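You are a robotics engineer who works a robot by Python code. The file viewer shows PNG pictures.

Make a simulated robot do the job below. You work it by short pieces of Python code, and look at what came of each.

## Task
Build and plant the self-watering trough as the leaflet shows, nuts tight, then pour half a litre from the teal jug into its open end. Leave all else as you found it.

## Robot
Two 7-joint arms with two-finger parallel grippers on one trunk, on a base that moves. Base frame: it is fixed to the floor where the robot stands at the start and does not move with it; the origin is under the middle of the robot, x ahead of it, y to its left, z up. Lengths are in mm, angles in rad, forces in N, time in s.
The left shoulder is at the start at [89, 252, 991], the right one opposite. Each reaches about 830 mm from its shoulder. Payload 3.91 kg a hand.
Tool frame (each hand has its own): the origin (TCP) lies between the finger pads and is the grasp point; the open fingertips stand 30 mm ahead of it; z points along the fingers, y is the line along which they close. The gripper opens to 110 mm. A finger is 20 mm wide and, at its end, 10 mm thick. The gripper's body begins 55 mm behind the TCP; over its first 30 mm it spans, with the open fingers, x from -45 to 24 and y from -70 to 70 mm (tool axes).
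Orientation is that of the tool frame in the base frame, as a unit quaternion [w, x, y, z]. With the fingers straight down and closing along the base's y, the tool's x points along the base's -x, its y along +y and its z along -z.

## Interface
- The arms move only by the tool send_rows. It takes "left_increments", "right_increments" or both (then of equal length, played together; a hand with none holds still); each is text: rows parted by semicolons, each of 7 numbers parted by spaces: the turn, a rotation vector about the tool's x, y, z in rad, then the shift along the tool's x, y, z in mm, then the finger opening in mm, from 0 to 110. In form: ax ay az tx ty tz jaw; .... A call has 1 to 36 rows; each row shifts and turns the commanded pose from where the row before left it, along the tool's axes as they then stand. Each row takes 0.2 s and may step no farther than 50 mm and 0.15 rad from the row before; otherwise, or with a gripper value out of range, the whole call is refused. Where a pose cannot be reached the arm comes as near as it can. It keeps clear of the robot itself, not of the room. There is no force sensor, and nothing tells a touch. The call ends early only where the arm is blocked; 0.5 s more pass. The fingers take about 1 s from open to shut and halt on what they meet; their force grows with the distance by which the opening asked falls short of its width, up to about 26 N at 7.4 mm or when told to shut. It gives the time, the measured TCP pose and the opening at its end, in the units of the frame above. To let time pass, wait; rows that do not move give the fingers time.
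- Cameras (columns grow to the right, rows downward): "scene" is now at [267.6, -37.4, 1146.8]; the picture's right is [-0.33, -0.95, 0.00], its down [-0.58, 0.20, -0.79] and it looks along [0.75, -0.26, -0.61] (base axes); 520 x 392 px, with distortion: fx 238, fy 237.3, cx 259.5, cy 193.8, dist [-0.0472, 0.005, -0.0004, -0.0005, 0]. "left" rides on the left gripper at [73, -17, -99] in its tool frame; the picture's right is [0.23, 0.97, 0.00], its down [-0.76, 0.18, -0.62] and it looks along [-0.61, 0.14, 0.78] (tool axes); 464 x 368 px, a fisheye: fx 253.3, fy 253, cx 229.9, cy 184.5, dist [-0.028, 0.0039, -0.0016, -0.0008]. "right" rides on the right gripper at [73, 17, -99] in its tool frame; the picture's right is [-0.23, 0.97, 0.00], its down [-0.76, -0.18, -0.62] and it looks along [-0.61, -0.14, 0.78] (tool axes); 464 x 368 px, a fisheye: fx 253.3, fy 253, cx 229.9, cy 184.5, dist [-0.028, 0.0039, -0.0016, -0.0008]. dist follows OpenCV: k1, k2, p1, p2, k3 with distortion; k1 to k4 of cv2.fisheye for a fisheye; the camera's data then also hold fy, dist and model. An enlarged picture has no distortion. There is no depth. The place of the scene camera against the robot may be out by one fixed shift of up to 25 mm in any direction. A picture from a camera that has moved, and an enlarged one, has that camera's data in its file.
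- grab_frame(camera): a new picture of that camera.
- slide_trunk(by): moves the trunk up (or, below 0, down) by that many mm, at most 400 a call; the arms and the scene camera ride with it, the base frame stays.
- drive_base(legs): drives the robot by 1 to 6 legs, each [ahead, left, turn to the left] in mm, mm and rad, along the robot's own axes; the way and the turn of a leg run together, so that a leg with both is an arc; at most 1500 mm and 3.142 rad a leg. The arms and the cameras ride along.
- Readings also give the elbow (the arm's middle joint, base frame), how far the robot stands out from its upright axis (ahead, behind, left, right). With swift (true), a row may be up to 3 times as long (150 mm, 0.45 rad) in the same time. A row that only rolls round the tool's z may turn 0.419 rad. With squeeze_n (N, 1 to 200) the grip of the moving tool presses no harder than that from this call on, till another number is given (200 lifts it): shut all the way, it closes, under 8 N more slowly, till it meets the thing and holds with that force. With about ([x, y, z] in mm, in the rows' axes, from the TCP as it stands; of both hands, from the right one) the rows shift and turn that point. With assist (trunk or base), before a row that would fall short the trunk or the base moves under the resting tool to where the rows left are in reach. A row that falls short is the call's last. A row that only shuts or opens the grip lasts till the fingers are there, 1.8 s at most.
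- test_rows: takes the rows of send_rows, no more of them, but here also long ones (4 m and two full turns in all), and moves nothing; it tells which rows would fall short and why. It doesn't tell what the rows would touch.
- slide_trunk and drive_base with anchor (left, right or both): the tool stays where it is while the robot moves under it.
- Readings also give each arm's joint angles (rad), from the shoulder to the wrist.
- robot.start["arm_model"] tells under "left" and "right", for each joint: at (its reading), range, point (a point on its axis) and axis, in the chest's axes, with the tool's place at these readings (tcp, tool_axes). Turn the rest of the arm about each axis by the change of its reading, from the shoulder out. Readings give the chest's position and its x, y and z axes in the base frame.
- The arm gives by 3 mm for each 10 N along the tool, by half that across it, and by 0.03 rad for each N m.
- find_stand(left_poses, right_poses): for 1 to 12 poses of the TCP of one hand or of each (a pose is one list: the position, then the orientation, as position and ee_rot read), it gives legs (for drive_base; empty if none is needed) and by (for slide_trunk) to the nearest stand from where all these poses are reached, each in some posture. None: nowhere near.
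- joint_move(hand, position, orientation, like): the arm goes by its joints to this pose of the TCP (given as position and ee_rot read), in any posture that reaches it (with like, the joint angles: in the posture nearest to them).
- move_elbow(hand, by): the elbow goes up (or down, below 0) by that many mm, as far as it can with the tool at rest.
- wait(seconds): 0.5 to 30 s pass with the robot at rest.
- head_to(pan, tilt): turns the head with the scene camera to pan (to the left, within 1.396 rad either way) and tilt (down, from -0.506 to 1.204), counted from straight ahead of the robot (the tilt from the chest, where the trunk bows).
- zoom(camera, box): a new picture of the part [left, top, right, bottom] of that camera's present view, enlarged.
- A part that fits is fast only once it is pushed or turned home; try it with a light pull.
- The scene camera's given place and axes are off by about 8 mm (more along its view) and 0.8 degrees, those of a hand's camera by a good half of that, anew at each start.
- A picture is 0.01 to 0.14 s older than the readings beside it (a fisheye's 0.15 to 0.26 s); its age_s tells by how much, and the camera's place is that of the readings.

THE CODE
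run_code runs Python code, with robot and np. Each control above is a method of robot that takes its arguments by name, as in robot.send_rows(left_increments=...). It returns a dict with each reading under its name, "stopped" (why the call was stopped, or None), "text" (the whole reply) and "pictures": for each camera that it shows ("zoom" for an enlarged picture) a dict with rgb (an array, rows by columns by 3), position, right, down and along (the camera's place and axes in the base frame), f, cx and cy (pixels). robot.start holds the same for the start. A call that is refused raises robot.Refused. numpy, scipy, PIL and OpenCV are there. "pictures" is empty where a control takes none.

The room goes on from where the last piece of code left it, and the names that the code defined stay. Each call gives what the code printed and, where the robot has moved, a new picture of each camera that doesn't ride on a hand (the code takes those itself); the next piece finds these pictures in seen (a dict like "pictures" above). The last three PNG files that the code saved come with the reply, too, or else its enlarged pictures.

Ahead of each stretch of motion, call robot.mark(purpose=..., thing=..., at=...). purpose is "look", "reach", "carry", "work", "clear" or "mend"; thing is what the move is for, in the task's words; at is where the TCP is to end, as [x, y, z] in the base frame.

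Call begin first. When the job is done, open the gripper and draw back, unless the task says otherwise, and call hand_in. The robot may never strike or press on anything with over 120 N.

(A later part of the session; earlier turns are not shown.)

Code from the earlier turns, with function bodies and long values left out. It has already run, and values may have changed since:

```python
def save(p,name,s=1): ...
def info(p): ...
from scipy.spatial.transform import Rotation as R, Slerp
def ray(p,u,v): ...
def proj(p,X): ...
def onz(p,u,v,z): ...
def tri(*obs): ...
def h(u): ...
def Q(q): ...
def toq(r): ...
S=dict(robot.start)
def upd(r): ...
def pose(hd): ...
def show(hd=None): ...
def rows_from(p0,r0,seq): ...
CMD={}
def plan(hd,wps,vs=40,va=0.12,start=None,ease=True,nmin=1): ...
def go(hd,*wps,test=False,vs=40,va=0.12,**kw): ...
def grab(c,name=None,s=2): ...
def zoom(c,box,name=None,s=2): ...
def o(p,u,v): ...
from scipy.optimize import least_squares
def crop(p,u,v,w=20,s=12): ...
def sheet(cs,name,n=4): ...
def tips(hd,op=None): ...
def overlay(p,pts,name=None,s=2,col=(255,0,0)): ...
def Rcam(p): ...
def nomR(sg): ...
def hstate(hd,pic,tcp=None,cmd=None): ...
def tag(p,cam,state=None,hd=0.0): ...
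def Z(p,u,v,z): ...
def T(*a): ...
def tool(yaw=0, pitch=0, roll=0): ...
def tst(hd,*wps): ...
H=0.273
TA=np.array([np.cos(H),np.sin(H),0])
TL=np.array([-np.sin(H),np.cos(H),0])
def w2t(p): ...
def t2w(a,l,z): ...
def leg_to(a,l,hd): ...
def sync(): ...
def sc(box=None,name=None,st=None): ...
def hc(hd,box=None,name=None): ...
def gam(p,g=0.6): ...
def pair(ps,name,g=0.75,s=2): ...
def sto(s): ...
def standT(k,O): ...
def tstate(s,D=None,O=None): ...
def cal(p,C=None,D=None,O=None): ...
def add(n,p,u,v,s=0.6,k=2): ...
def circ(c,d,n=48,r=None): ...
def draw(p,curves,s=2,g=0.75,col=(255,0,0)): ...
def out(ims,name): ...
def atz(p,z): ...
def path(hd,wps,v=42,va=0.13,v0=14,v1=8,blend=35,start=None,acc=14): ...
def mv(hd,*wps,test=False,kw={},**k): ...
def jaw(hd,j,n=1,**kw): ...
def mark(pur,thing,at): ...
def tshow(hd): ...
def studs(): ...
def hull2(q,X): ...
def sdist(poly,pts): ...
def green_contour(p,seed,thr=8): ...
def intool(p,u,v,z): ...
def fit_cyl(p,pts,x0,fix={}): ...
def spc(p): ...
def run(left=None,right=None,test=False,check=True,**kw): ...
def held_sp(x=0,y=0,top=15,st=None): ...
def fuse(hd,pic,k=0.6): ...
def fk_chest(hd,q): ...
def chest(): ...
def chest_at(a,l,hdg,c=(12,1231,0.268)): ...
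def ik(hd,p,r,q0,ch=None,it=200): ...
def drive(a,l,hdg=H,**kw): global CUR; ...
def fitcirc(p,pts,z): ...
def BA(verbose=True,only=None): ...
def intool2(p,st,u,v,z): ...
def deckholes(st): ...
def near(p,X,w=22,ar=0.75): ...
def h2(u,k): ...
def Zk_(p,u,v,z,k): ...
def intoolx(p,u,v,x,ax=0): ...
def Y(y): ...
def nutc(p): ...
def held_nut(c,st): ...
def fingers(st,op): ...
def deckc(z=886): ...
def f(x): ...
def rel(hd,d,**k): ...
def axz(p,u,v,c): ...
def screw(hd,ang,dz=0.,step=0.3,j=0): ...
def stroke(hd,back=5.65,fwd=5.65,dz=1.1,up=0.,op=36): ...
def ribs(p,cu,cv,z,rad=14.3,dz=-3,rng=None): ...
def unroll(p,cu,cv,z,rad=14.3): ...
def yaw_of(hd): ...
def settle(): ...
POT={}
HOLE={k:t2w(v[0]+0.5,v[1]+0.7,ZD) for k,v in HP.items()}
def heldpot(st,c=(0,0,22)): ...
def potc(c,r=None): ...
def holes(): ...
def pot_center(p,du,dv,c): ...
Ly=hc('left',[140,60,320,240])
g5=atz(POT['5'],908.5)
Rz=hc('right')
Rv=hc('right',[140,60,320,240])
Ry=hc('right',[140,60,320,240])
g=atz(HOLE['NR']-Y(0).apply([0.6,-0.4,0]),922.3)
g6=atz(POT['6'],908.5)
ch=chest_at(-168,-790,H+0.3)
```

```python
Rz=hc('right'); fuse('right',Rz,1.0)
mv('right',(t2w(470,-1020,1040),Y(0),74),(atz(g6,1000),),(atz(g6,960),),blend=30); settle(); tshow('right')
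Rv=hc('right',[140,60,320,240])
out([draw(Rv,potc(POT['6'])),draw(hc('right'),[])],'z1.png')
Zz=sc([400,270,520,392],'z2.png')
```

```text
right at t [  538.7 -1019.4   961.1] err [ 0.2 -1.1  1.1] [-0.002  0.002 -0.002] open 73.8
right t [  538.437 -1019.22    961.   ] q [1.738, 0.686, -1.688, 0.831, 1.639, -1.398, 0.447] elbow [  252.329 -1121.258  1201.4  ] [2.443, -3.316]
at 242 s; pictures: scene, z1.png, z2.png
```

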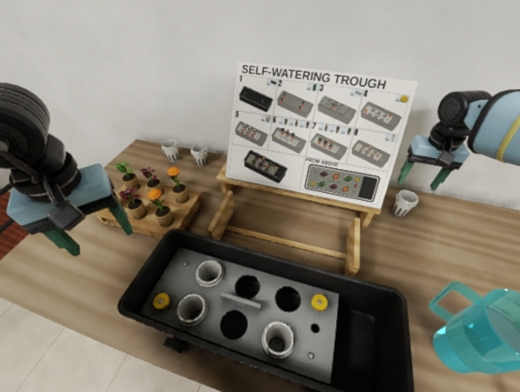

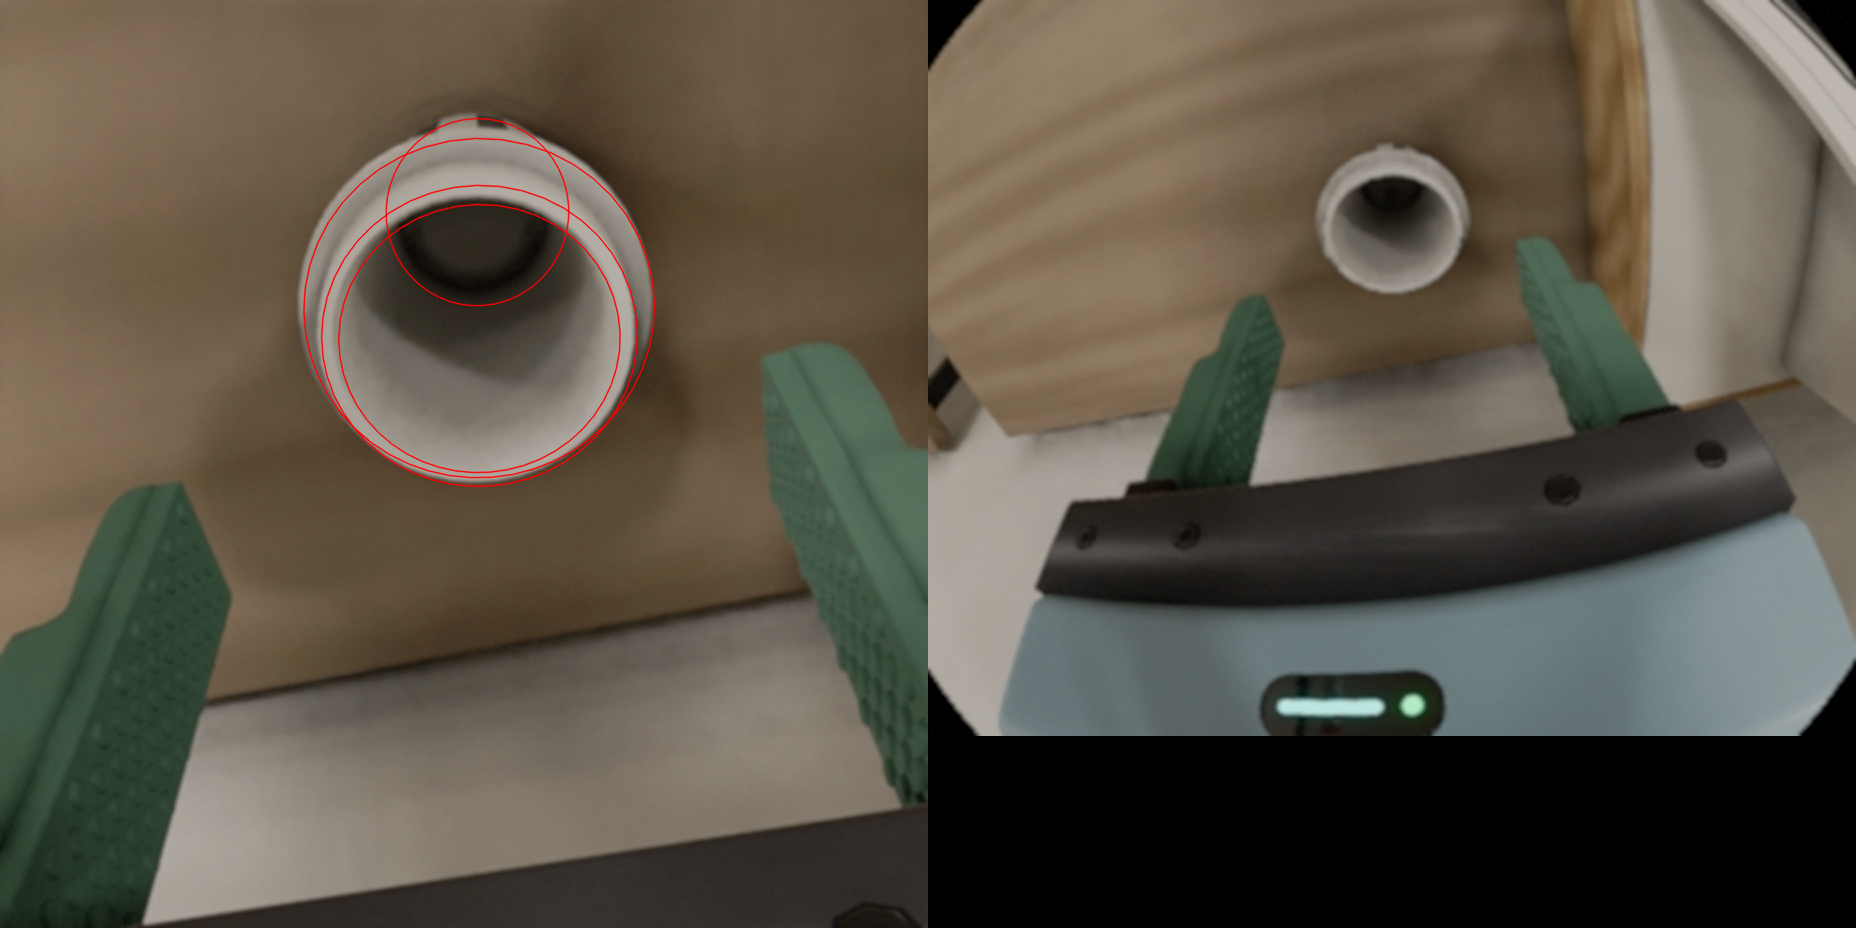

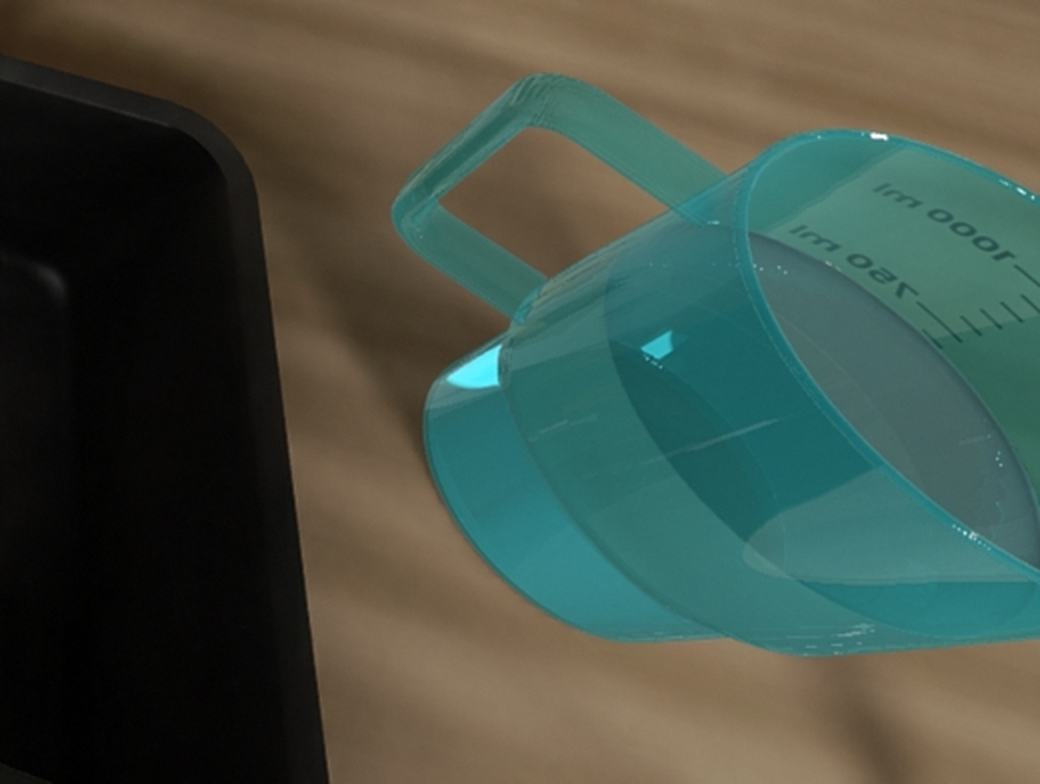

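```python
fuse('right',Rv)
g=atz(pot_center(Rv,-2,-5,POT['6']),908.0); print(w2t(g))
run(right=path('right',[(g,Y(0),64)],v=25,v1=5)+[(g,Y(0),0)])
mark('carry','net pot',atz(HOLE['FR'],922))
mv('right',(atz(g,1010),),(t2w(380,-985,1055),),(atz(HOLE['FR'],1045),Y(-0.5)),(atz(HOLE['FR'],1000),),blend=40); settle(); tshow('right')
Ry=hc('right',[140,60,320,240])
out([draw(Ry,heldpot(Ry['state'])+holes())],'z1.png')
```

```text
[  537.862 -1018.438   908.   ]
right at t [  538.9 -1017.4   907.9] err [ 0.8  1.3 -0.1] [-0.002  0.002 -0.002] open 56.5
right at t [ 168.5 -747.3  999.1] err [ 0.8  0.7 -0.9] [ 0.     0.    -0.003] open 56.5
right t [ 168.575 -747.224  999.3  ] q [1.854, 0.419, -1.74, 2.117, 1.515, -1.422, 2.499] elbow [  266.866 -1036.332  1235.4  ] [0.524, -5.411]
at 248 s; pictures: scene, z1.png
```

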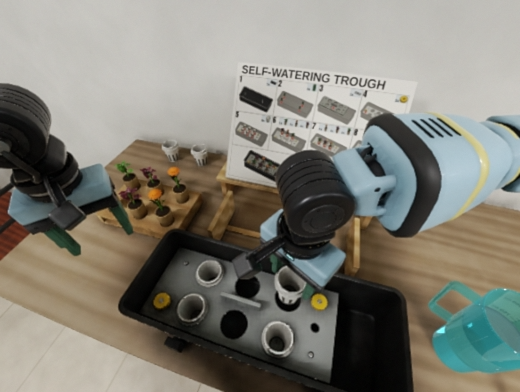

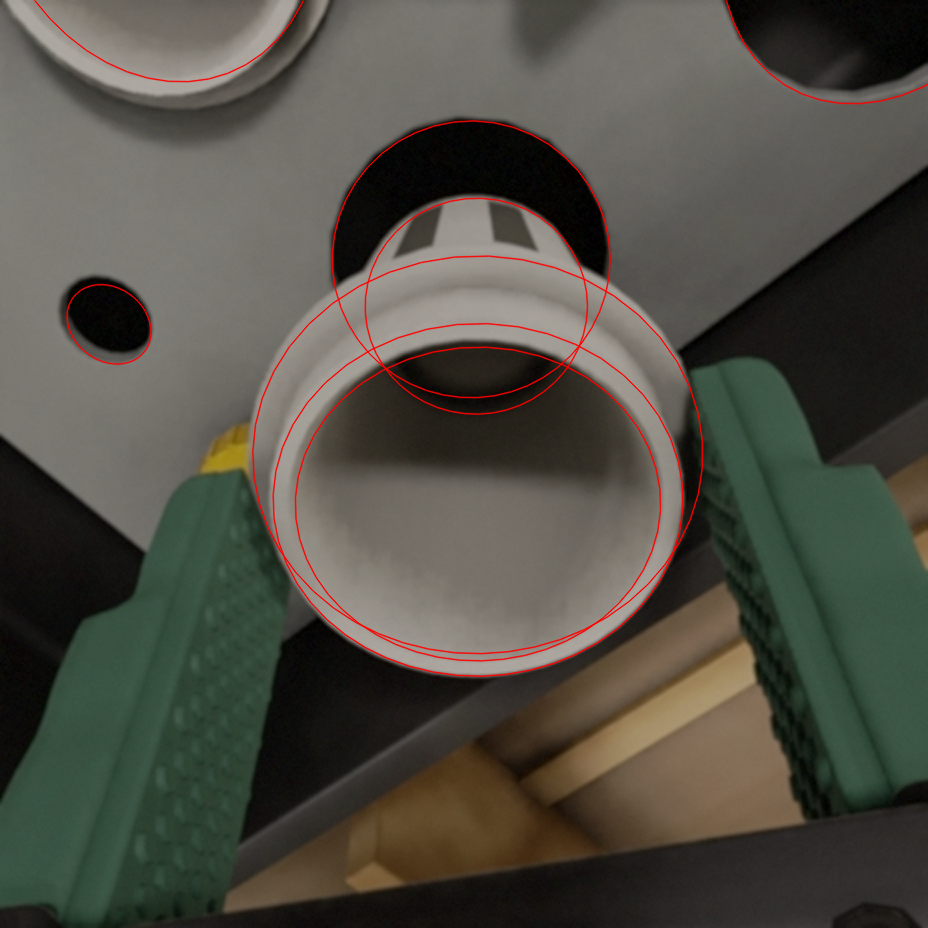

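```python
fuse('right',Ry)
g=atz(HOLE['FR']+Y(-0.5).apply([0,-0.1,0]),920.0)
run(right=path('right',[(g,Y(-0.5))],v=22,v1=3,acc=4)+[(g,Y(-0.5),66)])
def local(p,base=None):
    x,y,th=base or S['robot x, y, heading']; return R.from_rotvec([0,0,-th]).apply(np.array(p)-[x,y,0])
def fromlocal(v,a=None,l=None,hdg=None):
    if a is None: x,y,th=S['robot x, y, heading']; return np.array([x,y,0])+R.from_rotvec([0,0,th]).apply(v)
    return t2w(a,l,0)+R.from_rotvec([0,0,hdg]).apply(v)
park=fromlocal([350,-300,1090]); print(w2t(park),w2t(fromlocal([350,-300,1090],-160,-505,H-0.45)))
mark('clear','net pot',park)
mv('right',(atz(g,1010),None,68),(park,Y(0.3),70),blend=50)
ch=chest_at(-160,-505,H-0.45)
for n in'CD':
  for z in(908,1075):
    print(n,ik('left',atz(POT[n],z),Y(0.3),[1.75,0.6,-1.7,0.9,-1.5,1.4,-2.3],ch))
for n in('NL','NM','NR','FM','FR'):
  for z in(922,1075):
    print(n,local(HOLE[n],[*t2w(-160,-505,0)[:2],H-0.45]).round(),ik('left',atz(HOLE[n],z),Y(0.),[1.8,0.6,-1.7,1.9,-1.5,1.4,-1.5],ch))
Zu=sc([140,235,360,392],'z1.png')
```

```text
right at t [ 167.9 -750.   920.1] err [ 1.  -2.   0.1] [ 0.     0.    -0.003] open 66.2
[ 256.164 -977.912 1090.   ] [  24.667 -927.372 1090.   ]
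right at t [ 255.1 -978.3 1091.4] err [-0.9 -0.7  1.4] [-0.001 -0.004 -0.001] open 69.0
C (array([ 1.647,  0.897, -1.693,  0.766, -1.456,  1.296, -2.531]), 0.1, array([ 286., -172., 1178.]))
C (array([ 1.97 ,  0.967, -1.686,  0.887, -1.509,  1.613, -2.475]), 0.2, array([ 281., -152., 1250.]))
D (array([ 1.664,  0.707, -1.697,  0.753, -1.486,  1.31 , -2.348]), 0.1, array([ 303., -234., 1175.]))
D (array([ 1.957,  0.773, -1.683,  0.875, -1.487,  1.602, -2.292]), 0.1, array([ 302., -214., 1253.]))
NL [260.  47. 887.] (array([ 1.702,  0.34 , -1.859,  2.262, -1.887,  1.401, -0.723]), 0.0, array([ 302., -355., 1173.]))
NL [260.  47. 887.] (array([ 2.016,  0.364, -1.577,  2.326, -1.411,  1.499, -0.735]), 0.0, array([ 302., -348., 1282.]))
NM [296. -31. 887.] (array([ 1.711,  0.123, -1.818,  1.974, -1.794,  1.382, -0.803]), 0.0, array([ 280., -425., 1176.]))
NM [296. -31. 887.] (array([ 2.   ,  0.146, -1.582,  2.031, -1.423,  1.511, -0.812]), 0.0, array([ 283., -418., 1279.]))
NR [ 331. -108.  887.] (array([ 1.707, -0.09 , -1.789,  1.635, -1.718,  1.375, -0.938]), 0.0, array([ 245., -486., 1176.]))
NR [ 331. -108.  887.] (array([ 1.986, -0.068, -1.586,  1.69 , -1.428,  1.528, -0.938]), 0.1, array([ 249., -481., 1274.]))
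FM [366.   2. 887.] (array([ 1.73 ,  0.237, -1.803,  1.853, -1.748,  1.355, -1.045]), 0.0, array([ 295., -389., 1183.]))
FM [366.   2. 887.] (array([ 1.99 ,  0.264, -1.605,  1.908, -1.432,  1.527, -1.053]), 0.0, array([ 296., -381., 1274.]))
FR [401. -76. 887.] (array([ 1.717, -0.   , -1.776,  1.514, -1.683,  1.361, -1.153]), 0.1, array([ 262., -462., 1179.]))
FR [401. -76. 887.] (array([ 1.976,  0.024, -1.605,  1.57 , -1.433,  1.54 , -1.15 ]), 0.1, array([ 266., -455., 1270.]))
at 253 s; pictures: scene, z1.png
```

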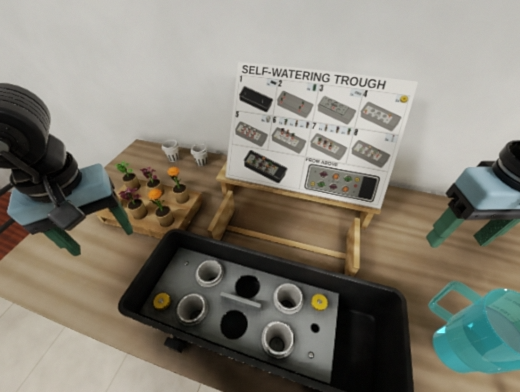

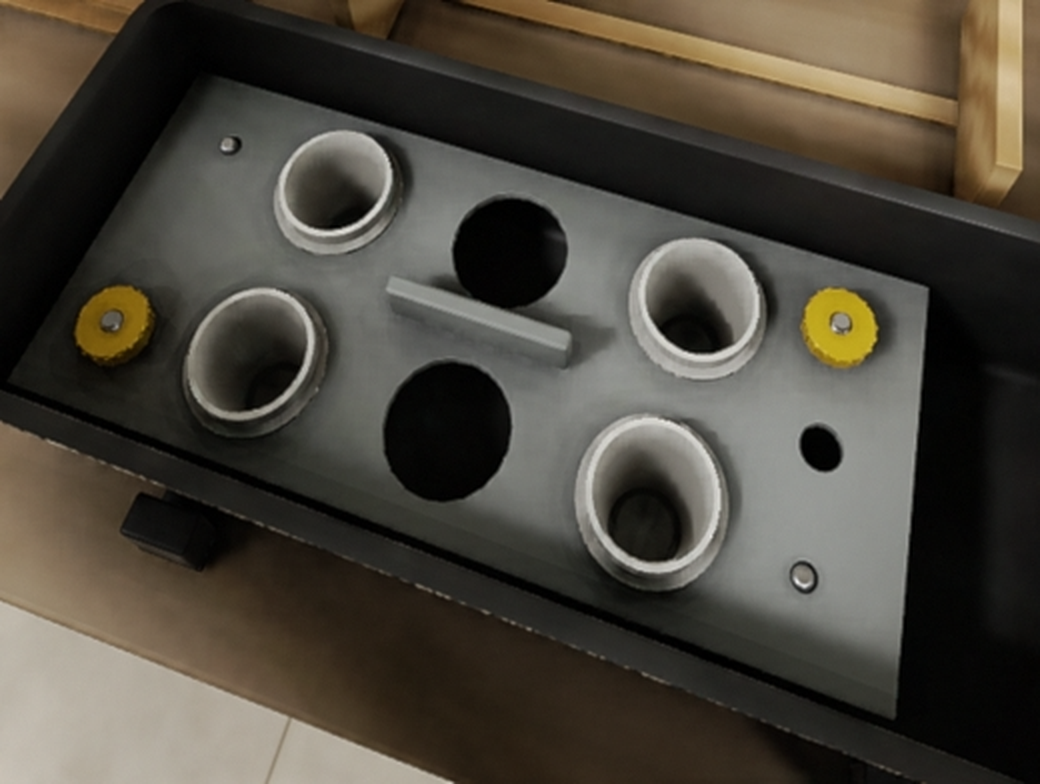

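```python
gD=atz(POT['D'],909)
mark('reach','net pot',gD)
r=drive(-160,-505,H-0.45)
Lz=hc('left'); save(Lz,'left.png',2)
```

```text
base [-163.064 -507.842    0.   ] -0.449 None
left t [ 298.014 -436.621 1059.3  ] q [2.201, 1.019, -1.957, 2.164, -1.443, 1.41, -1.541] elbow [ 262.536 -133.842 1292.5  ] [1.396, -4.538]
right t [  19.067 -933.305 1090.4  ] q [2.039, 1.216, -1.639, 2.26, 1.71, -1.623, 1.047] elbow [ -250.639 -1079.5    1258.1  ] [1.92, -4.014]
at 256 s; pictures: scene, left.png
```

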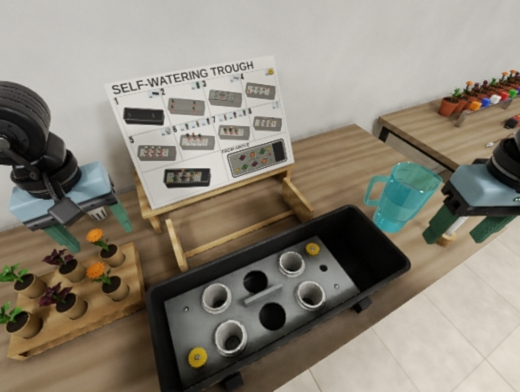

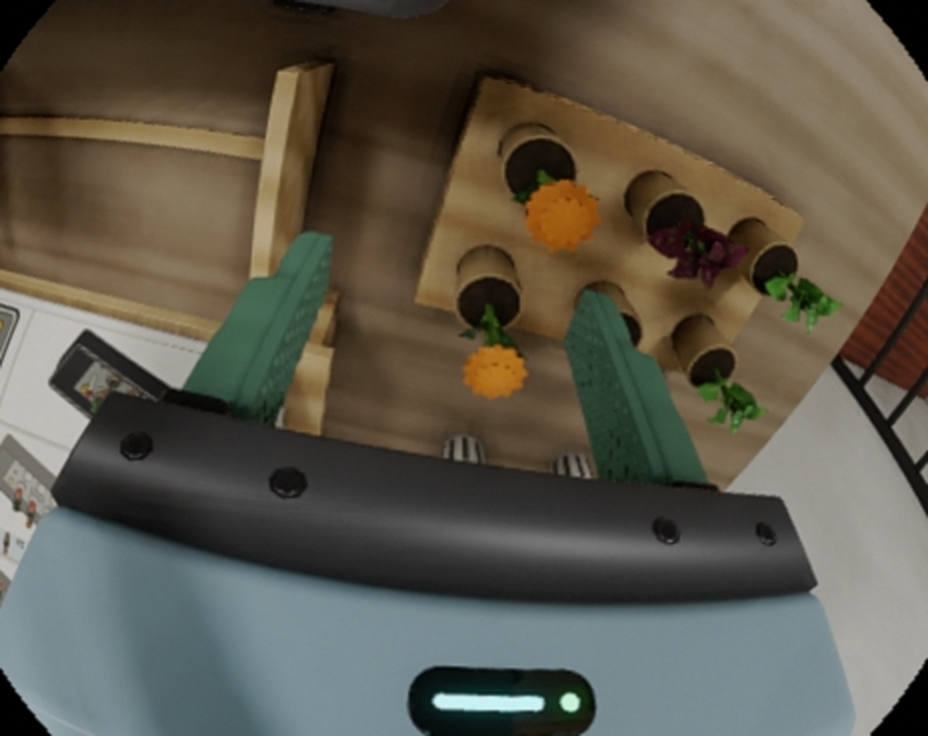

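```python
Pa=hc('left',[205,50,330,205]); Pb=hc('left',[300,75,430,225]); Zj2=sc([0,220,150,365])
fuse('left',Lz,1.0)
POT['D']=t2w(580,-347.5,887); POT['C']=t2w(578,-234.5,887); gD=atz(POT['D'],909.5)
mv('left',(t2w(480,-370,1045),Y(0.2),74),(atz(gD,1020),),(atz(gD,960),),blend=40); settle(); tshow('left')
Lv=hc('left',[140,60,320,240]); Lv2=hc('left',[300,70,440,210])
cs=potc(POT['D'])+potc(POT['C'])
out([draw(Lv,cs),draw(Lv2,cs)],'z1.png')
```

```text
left at t [ 580.7 -347.9  959.8] err [ 0.8 -0.1 -0.2] [ 0.001  0.002 -0.001] open 73.9
left t [ 579.257 -347.136  960.8  ] q [1.831, 0.719, -1.946, 0.794, -1.297, 1.312, -2.449] elbow [ 306.121 -232.237 1220.1  ] [0.524, -5.585]
at 259 s; pictures: scene, z1.png
```

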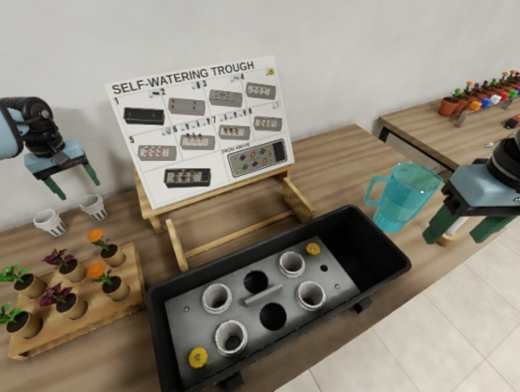

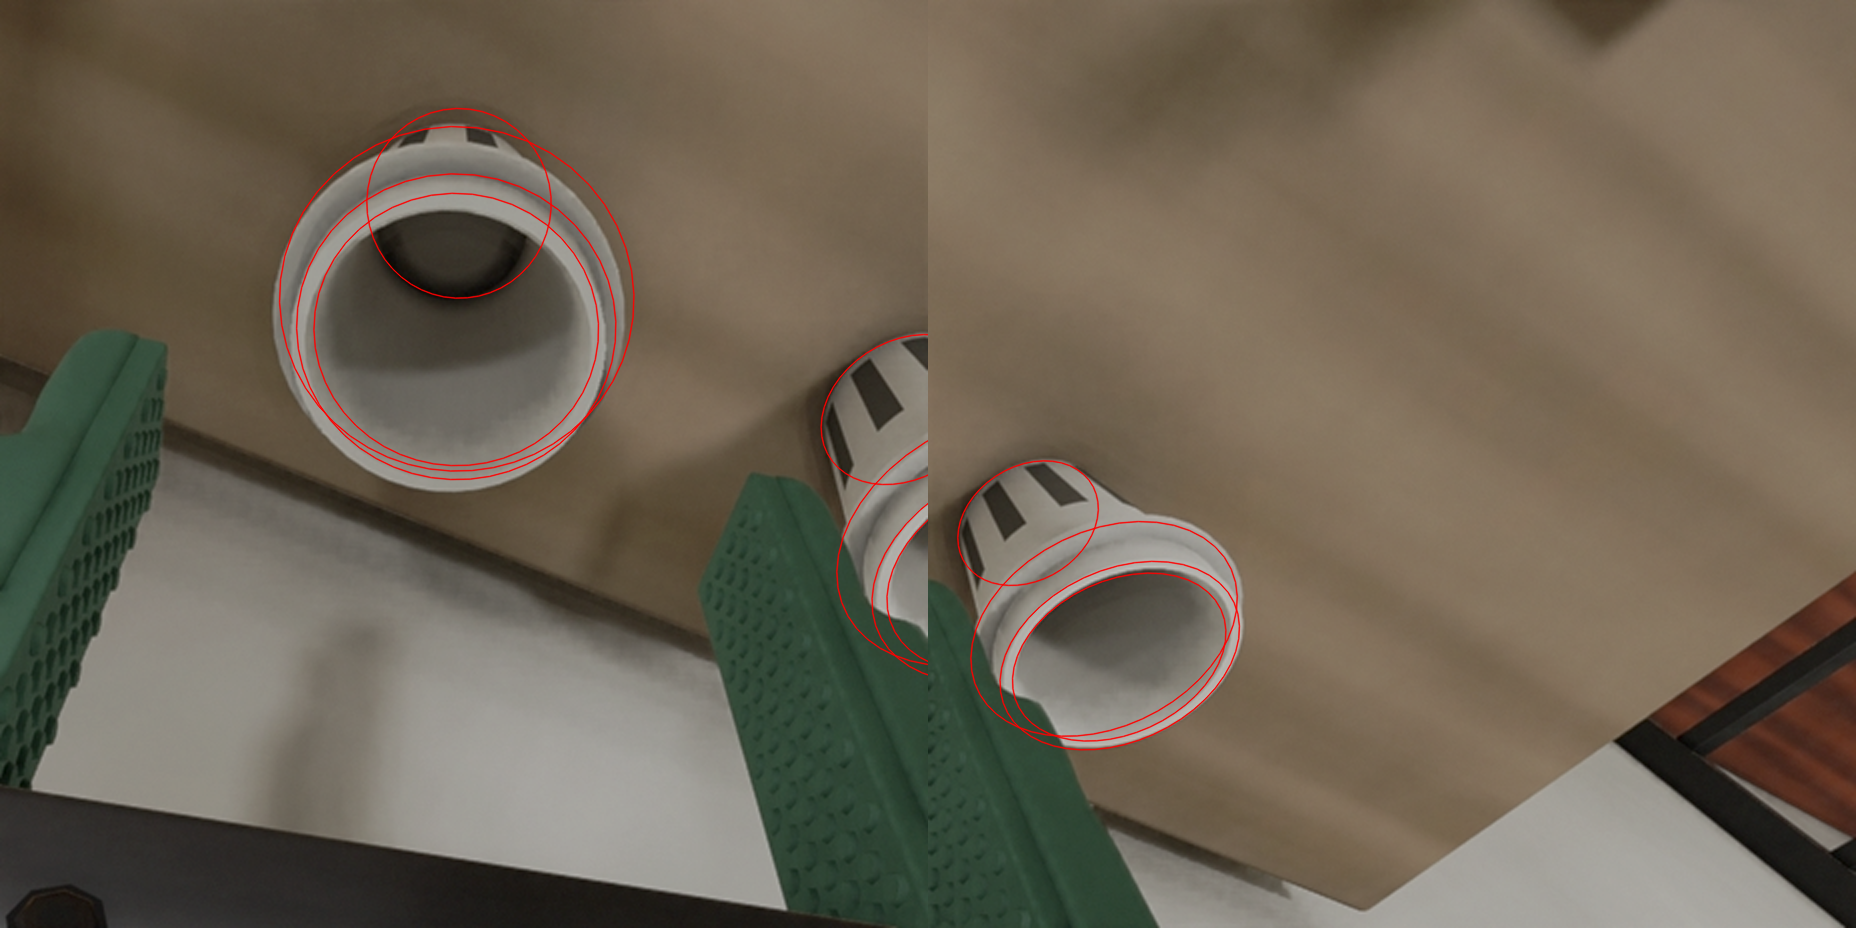

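```python
fuse('left',Lv)
g=atz(pot_center(Lv,-7,15,POT['D']),909.5); print(w2t(g))
run(left=path('left',[(g,Y(0.2),64)],v=25,v1=5)+[(g,Y(0.2),0)])
mark('carry','net pot',atz(HOLE['NM'],922))
mv('left',(atz(g,1080),),(t2w(400,-420,1085),),(atz(HOLE['NM'],1055),Y(0)),(atz(HOLE['NM'],1000),),blend=45); settle()
Ly=hc('left',[140,60,320,240])
out([draw(Ly,heldpot(Ly['state'])+holes())],'z1.png')
```

```text
[ 582.79  -347.456  909.5  ]
left at t [ 582.8 -346.1  909.9] err [-0.4  1.3  0.4] [-0.004 -0.001 -0.001] open 49.3
left at t [  92.4 -658.7  997.2] err [-1.   2.3 -2.8] [-0.004 -0.003 -0.006] open 0.1
at 267 s; pictures: scene, z1.png
```

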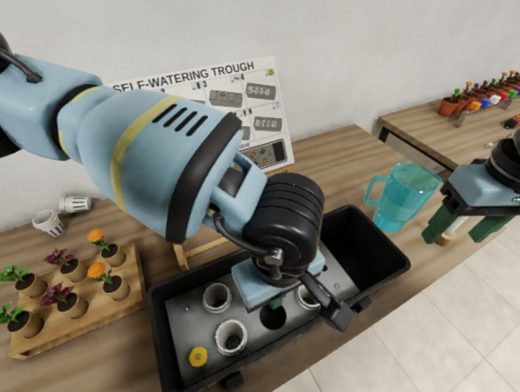

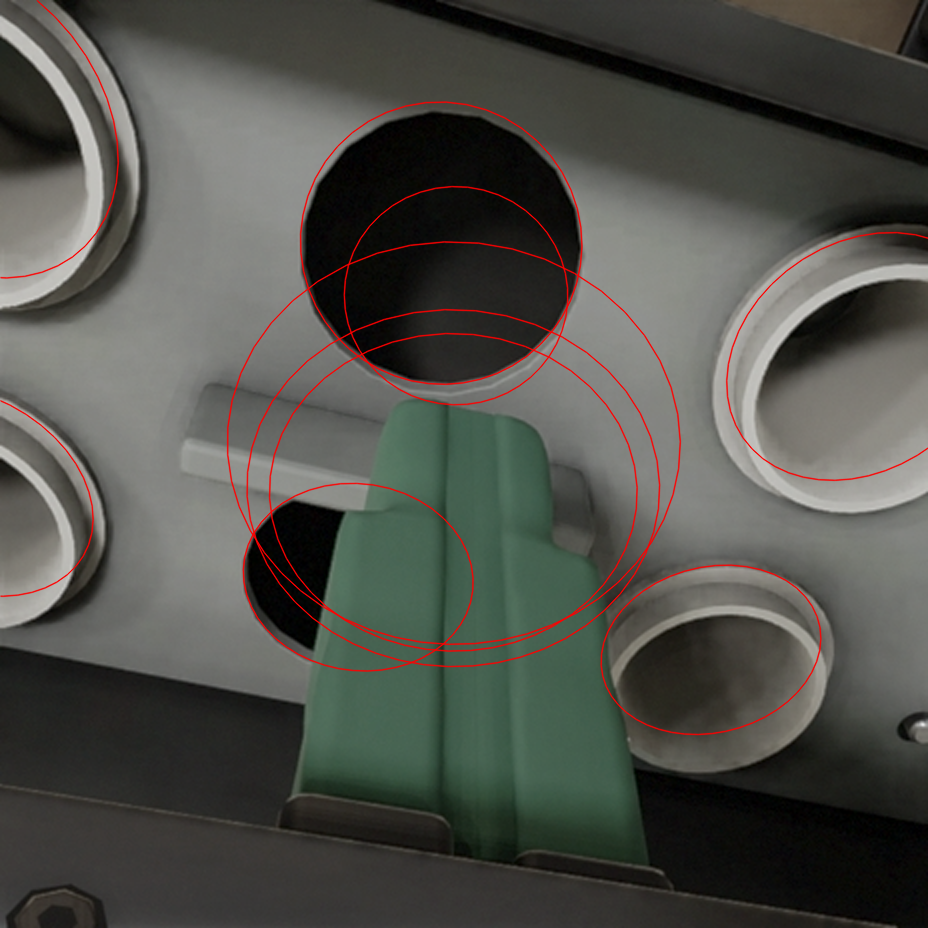

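```python
Zf1=sc([25,180,115,245],'z1.png')
Sx=sc(); print(S['left_joint angles'])
```

```text
[2.042, 0.096, -1.895, 2.032, -1.496, 1.206, -0.798]
at 267 s; pictures: z1.png
```

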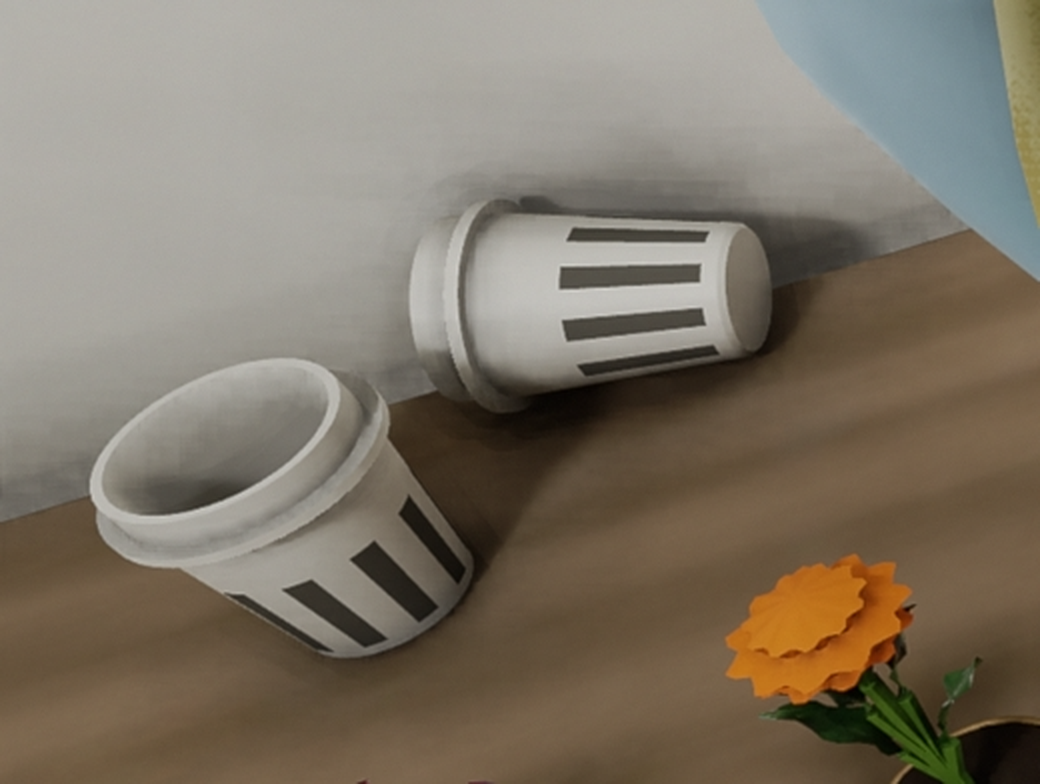

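```python
ZT=820.3
def lying(a,l,hd):
    # flange centre at a,l ; hd = heading of the mouth in table axes
    t=np.radians(11.0); ax=np.cos(t)*(np.cos(hd)*TA+np.sin(hd)*TL)+[0,0,np.sin(t)]
    x=np.cross([0,0,1],ax); x/=np.linalg.norm(x); r=R.from_matrix(np.stack([x,np.cross(ax,x),ax],1))
    return t2w(a,l,ZT+29)+ax*11.5,r
def potfull(c,r):
    f=lambda dz,d: circ(c+r.apply([0,0,dz]),d,r=r)
    return [f(0,51),f(-10,59),f(-13,59),f(-65,38),f(-66.5,35)]
pts=np.array([(409,295),(420,240),(445,214),(500,199),(735,221),(765,255),(772,300),(760,345),(730,362),(500,412),(450,398),(420,360)],float)
pts=(pts+.5)/2-.5; q=cal(Zf1)
def f(x):
    c,r=lying(*x); return sdist(hull2(q,np.vstack(potfull(c,r))),pts)
r=least_squares(f,[620,-310,1.2],diff_step=1e-4,x_scale=[1,1,.03]); print(r.x,r.fun.round(1)); LY=r.x
c,rr=lying(*LY); print('mouth',w2t(c),'bottom',w2t(c+rr.apply([0,0,-66.5])))
print('edge',[w2t(Z(Zf1,u,v,ZT)).round(1) for u,v in[(0,521),(400,402),(965,229)]],[w2t(Z(Lv,u,v,ZT)).round(1) for u,v in[(170,422),(700,640)]])
out([draw(Zf1,potfull(c,rr)+potc(POT['C']))],'z1.png')
```

```text
[ 646.684 -266.864    1.366] [-1.3 -1.4 -0.9  0.6 -1.6 -1.6 -2.1 -0.9 -0.3 -0.7 -0.5 -1. ]
mouth [ 648.98  -255.812  851.494] bottom [ 635.702 -319.725  838.806]
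edge [array([ 656.5, -131.9,  820.3]), array([ 655.6, -224.6,  820.3]), array([ 656.5, -369.8,  820.3])] [array([ 653. , -388. ,  820.3]), array([ 655.2, -240.8,  820.3])]
at 267 s; pictures: z1.png
```

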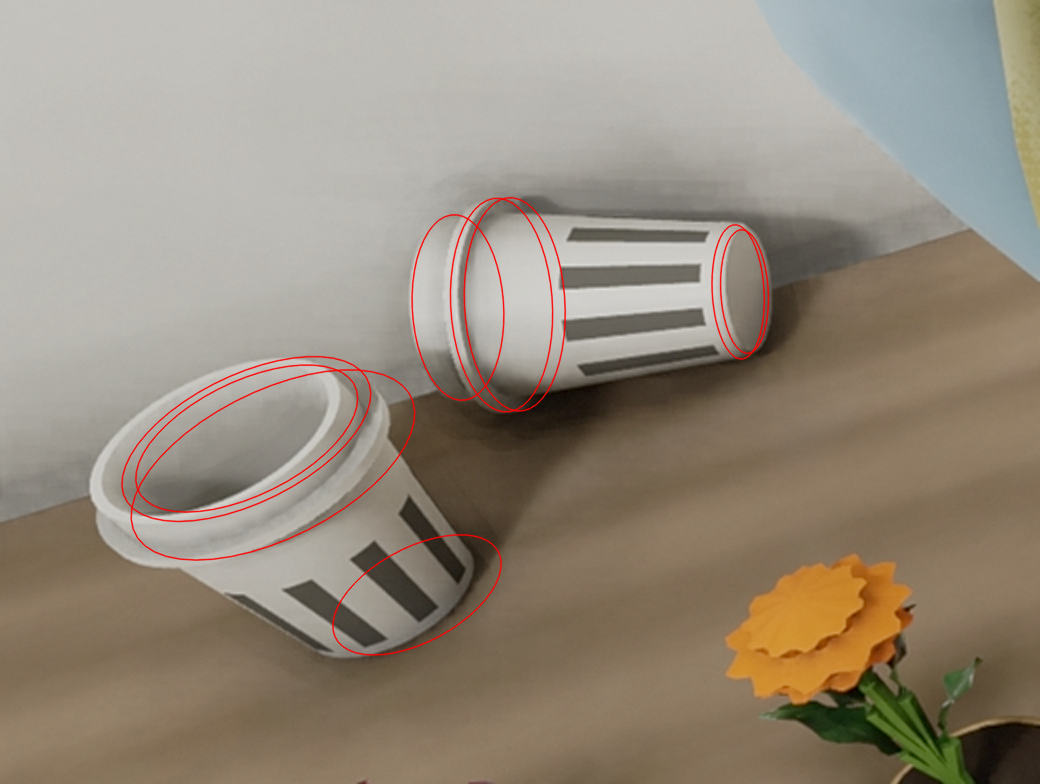

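```python
POT['C']=pot_center(Zf1,-31,3,POT['C']); print(w2t(POT['C']))
fuse('left',Ly,1.0); p=CMD['left'][0]
gC=atz(POT['C'],900)
mark('reach','net pot',gC)
mv('left',(atz(p,1035),None,20),(t2w(400,-345,1050),Y(0.1),70),(atz(gC,1030),Y(0.15),78),(atz(gC,965),),blend=45); settle(); tshow('left')
Lv=hc('left',[130,50,330,250]); Lv2=hc('left')
cs=potc(POT['C'])+potfull(*lying(*LY))
out([draw(Lv,cs),draw(Lv2,[])],'z1.png')
```

```text
[ 580.325 -227.866  887.   ]
left at t [ 582.8 -231.7  965. ] err [ 3.4 -3.   0. ] [ 0.003  0.003 -0.   ] open 78.3
left t [ 582.738 -231.595  965.1  ] q [1.847, 0.895, -1.974, 0.766, -1.272, 1.316, -2.71] elbow [ 285.782 -173.581 1225.5  ] [0.175, -5.76]
at 272 s; pictures: scene, z1.png
```

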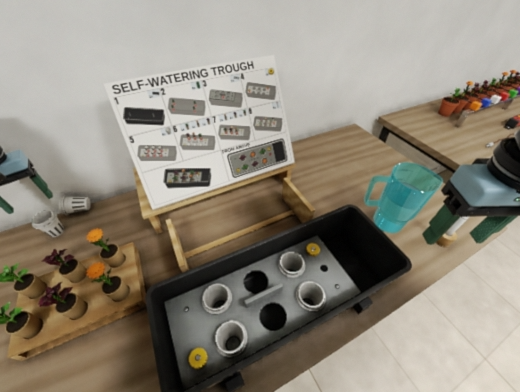

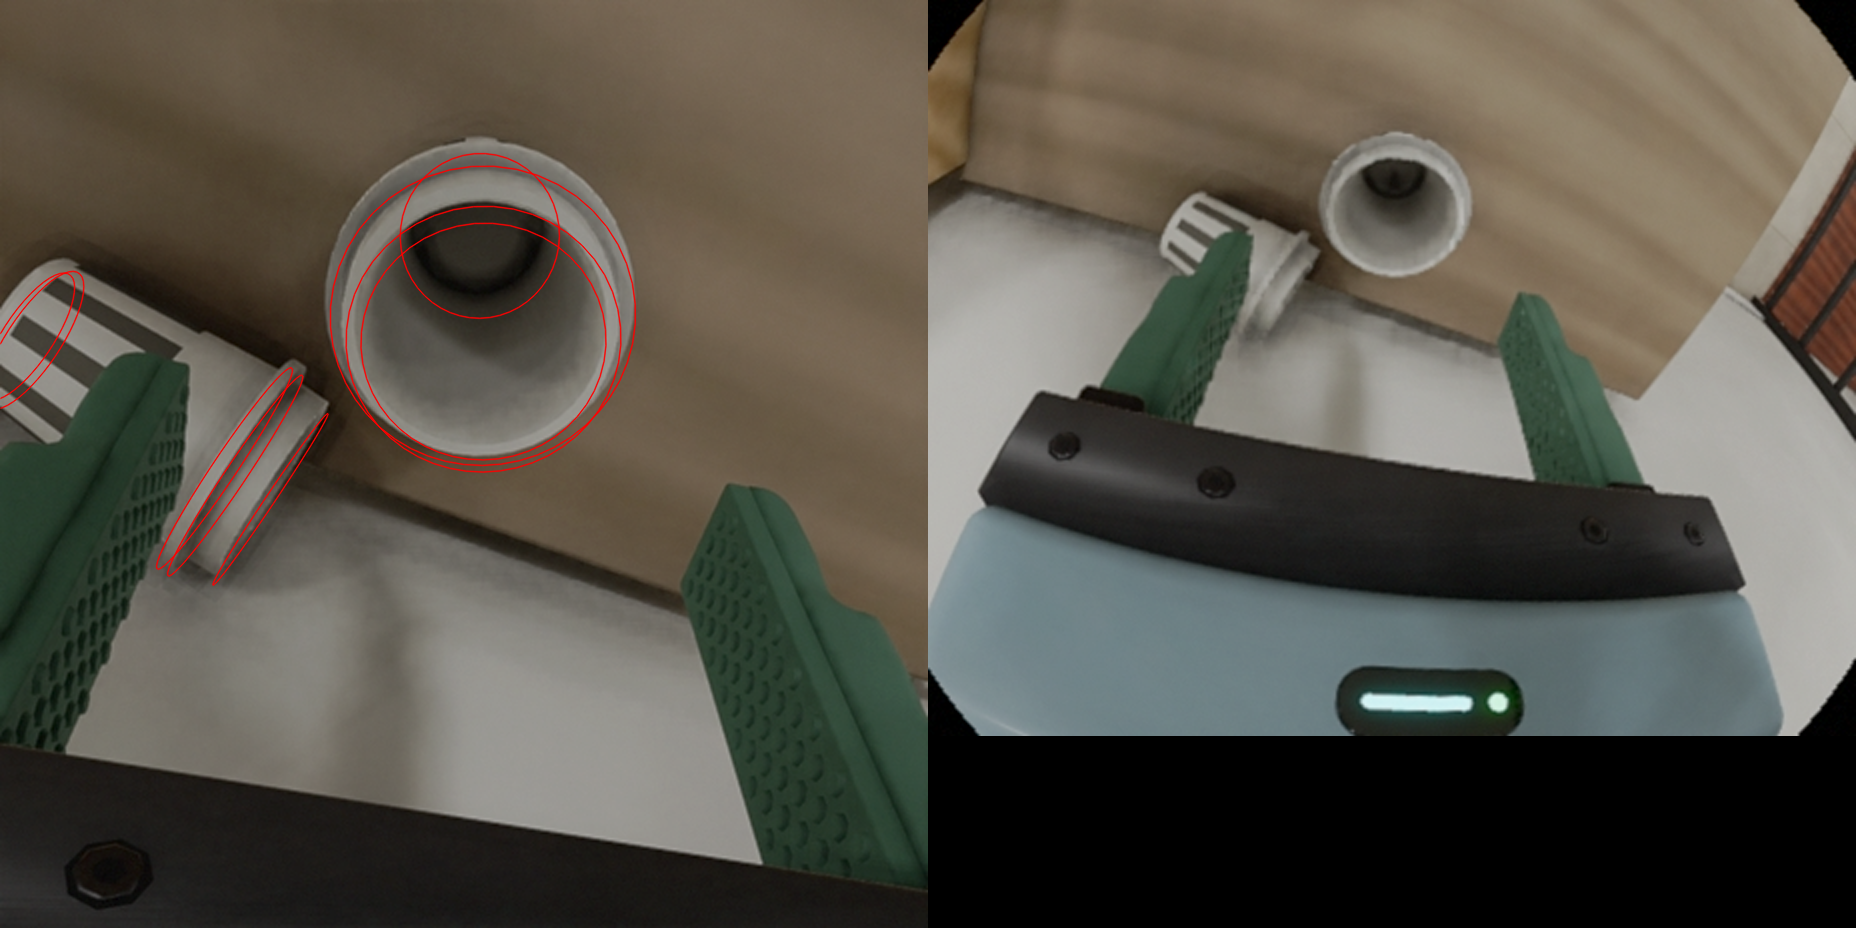

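```python
Lw=hc('left'); Lv=hc('left',[130,50,330,250])
c=pot_center(Lv,-3,-19,POT['C']); print(w2t(c))
LY_=lying(646.7,-266.9,1.366)
out([draw(Lv,potc(c)+potfull(*LY_)),draw(Lw,potc(c)+potfull(*LY_))],'a.png')
s0=sc(); out([draw(s0,holes(),s=3)],'b.png')
tshow('left')
```

```text
[ 577.188 -229.781  887.   ]
left t [ 582.738 -231.595  965.1  ] q [1.847, 0.895, -1.974, 0.766, -1.272, 1.316, -2.71] elbow [ 285.782 -173.581 1225.5  ] [0.175, -5.76]
at 272 s; pictures: a.png, b.png
```

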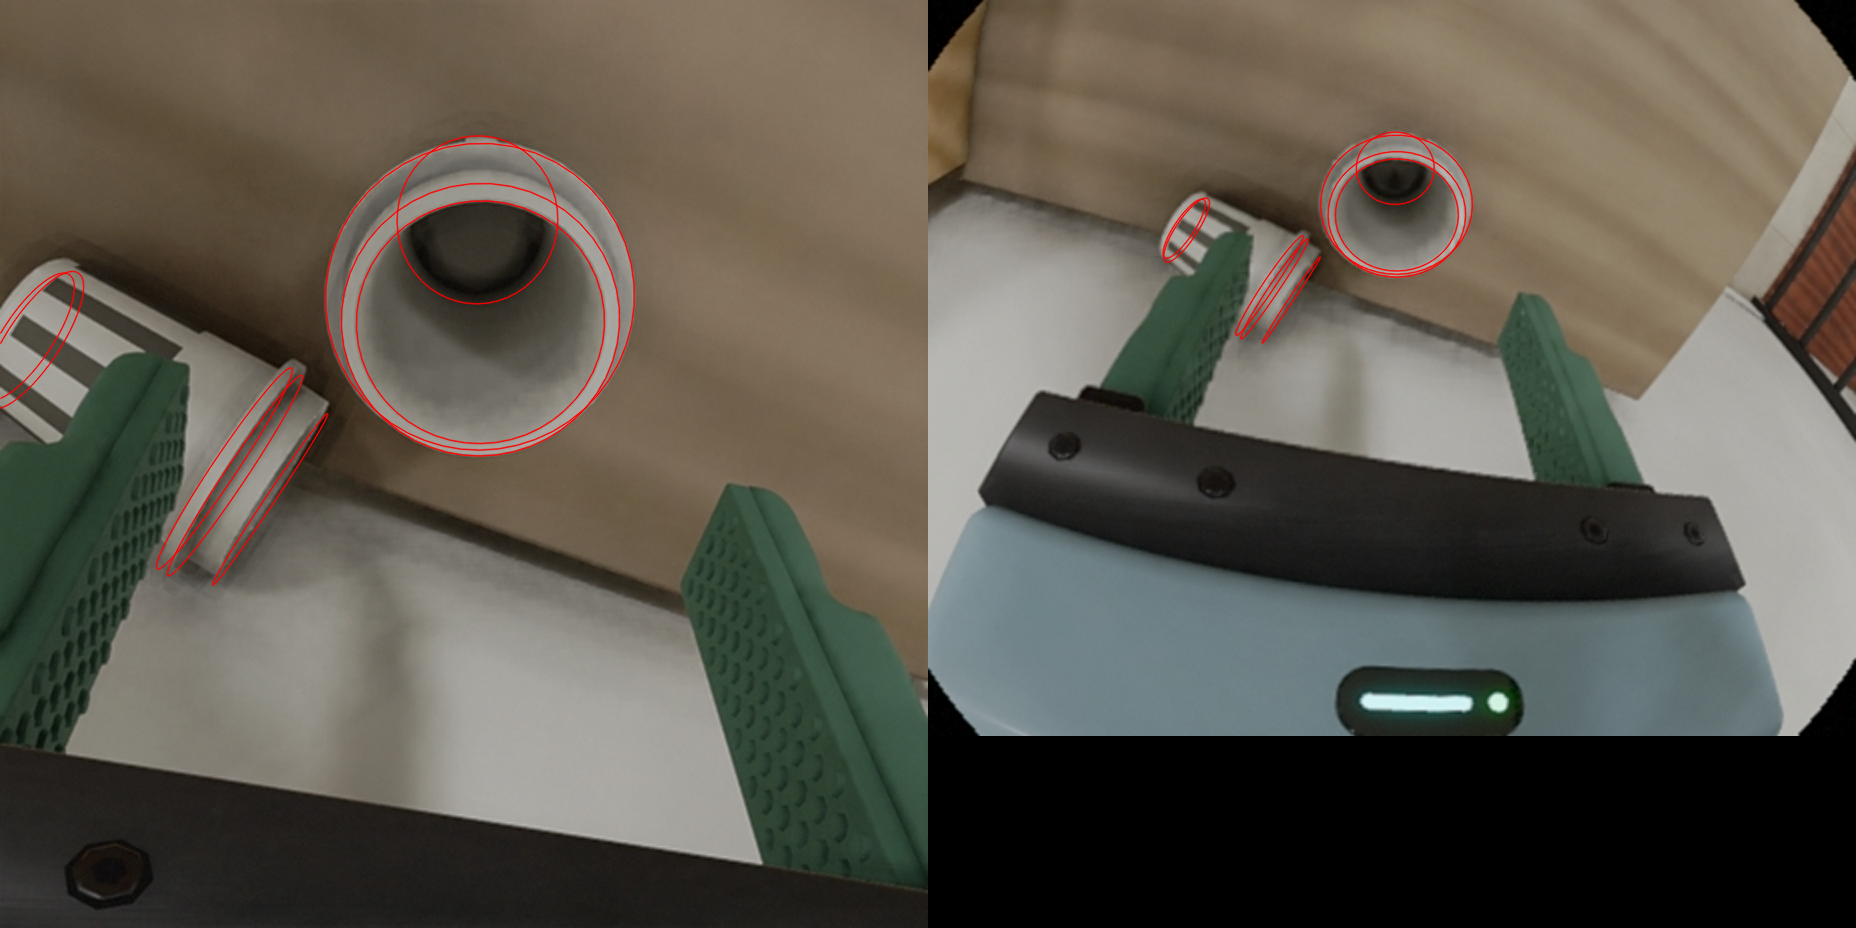

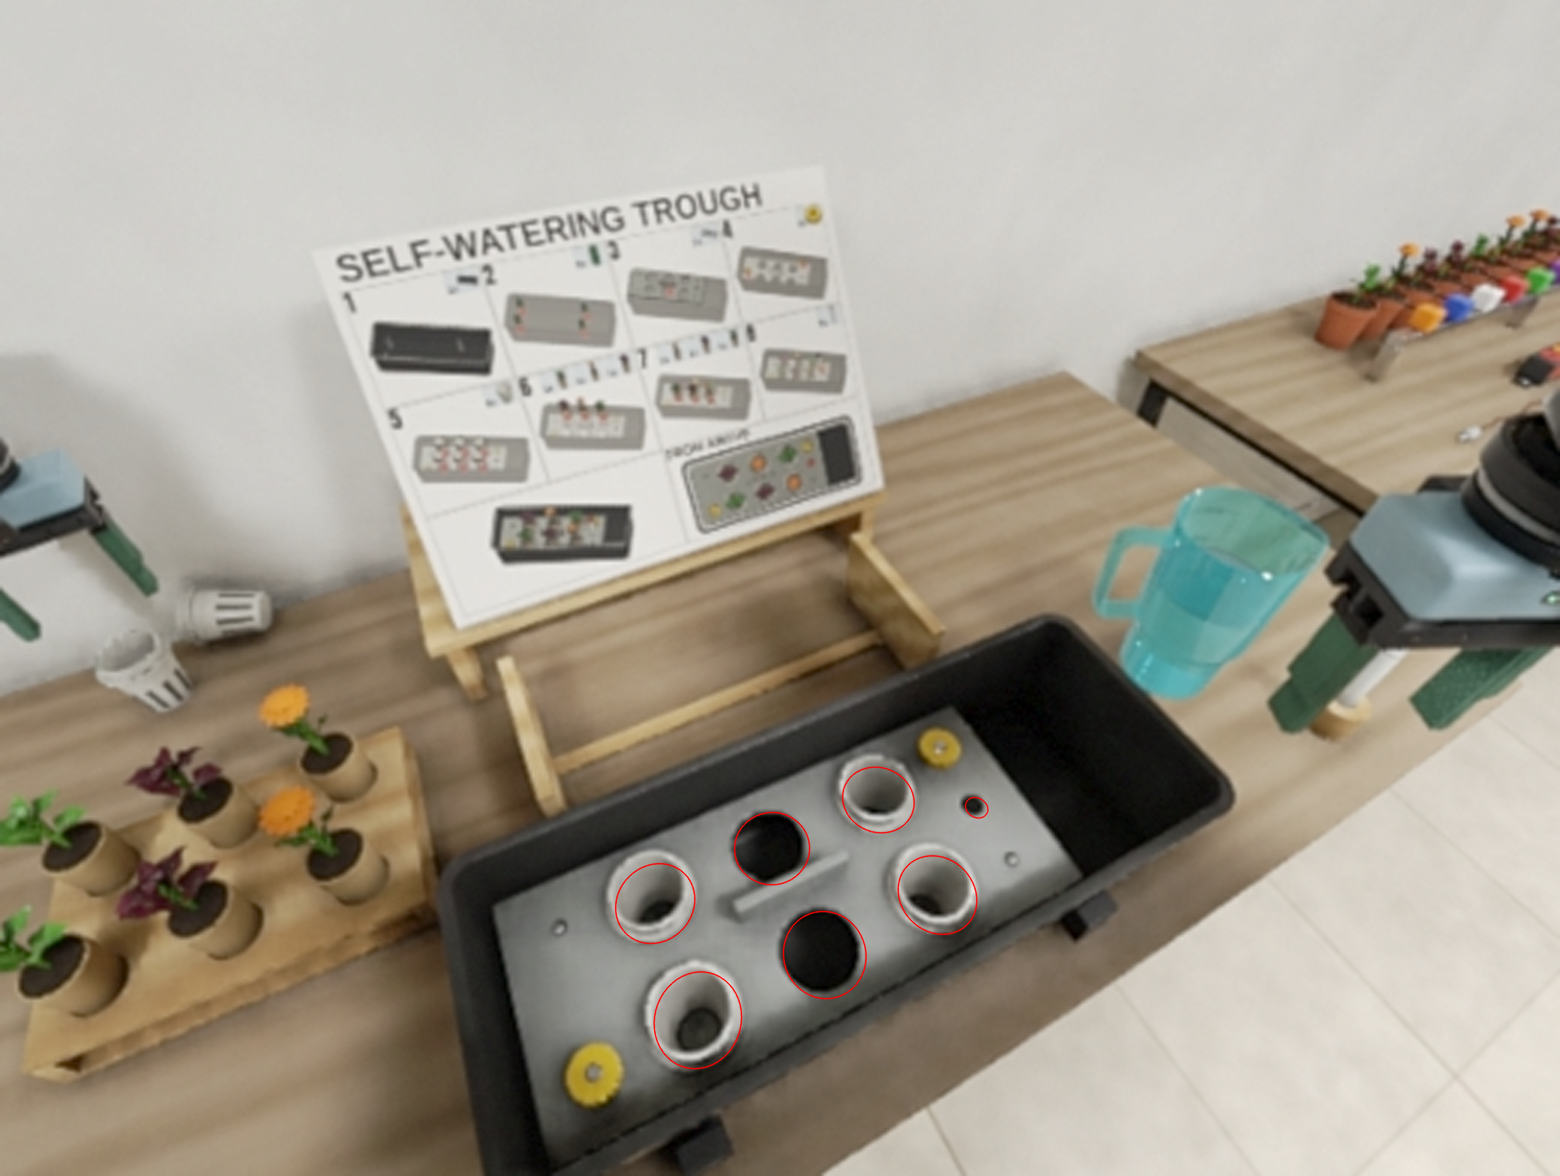

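```python
fuse('left',Lv)
POT['C']=c; g=atz(c,900)
mark('reach','net pot',g)
mv('left',(atz(c,935),Y(0.15),74),(g,Y(0.15),72),v=30)
jaw('left',0)
mark('carry','net pot',atz(HOLE['NM'],918.5))
mv('left',(atz(c,950),))
settle()
Lx=hc('left',[130,50,330,250]); out([draw(Lx,heldpot(Lx['state'],(0,0,13)))],'a.png')
```

```text
left at t [ 576.3 -229.5  899.2] err [-1.   0.  -0.8] [ 0.003  0.005 -0.   ] open 72.0
left at t [ 576.1 -230.   898.9] err [-1.  -0.5 -1.1] [ 0.    -0.002 -0.   ] open 56.4
left at t [ 575.9 -228.   950.3] err [-1.8  1.3  0.3] [ 0.  0. -0.] open 56.4
at 275 s; pictures: scene, a.png
```

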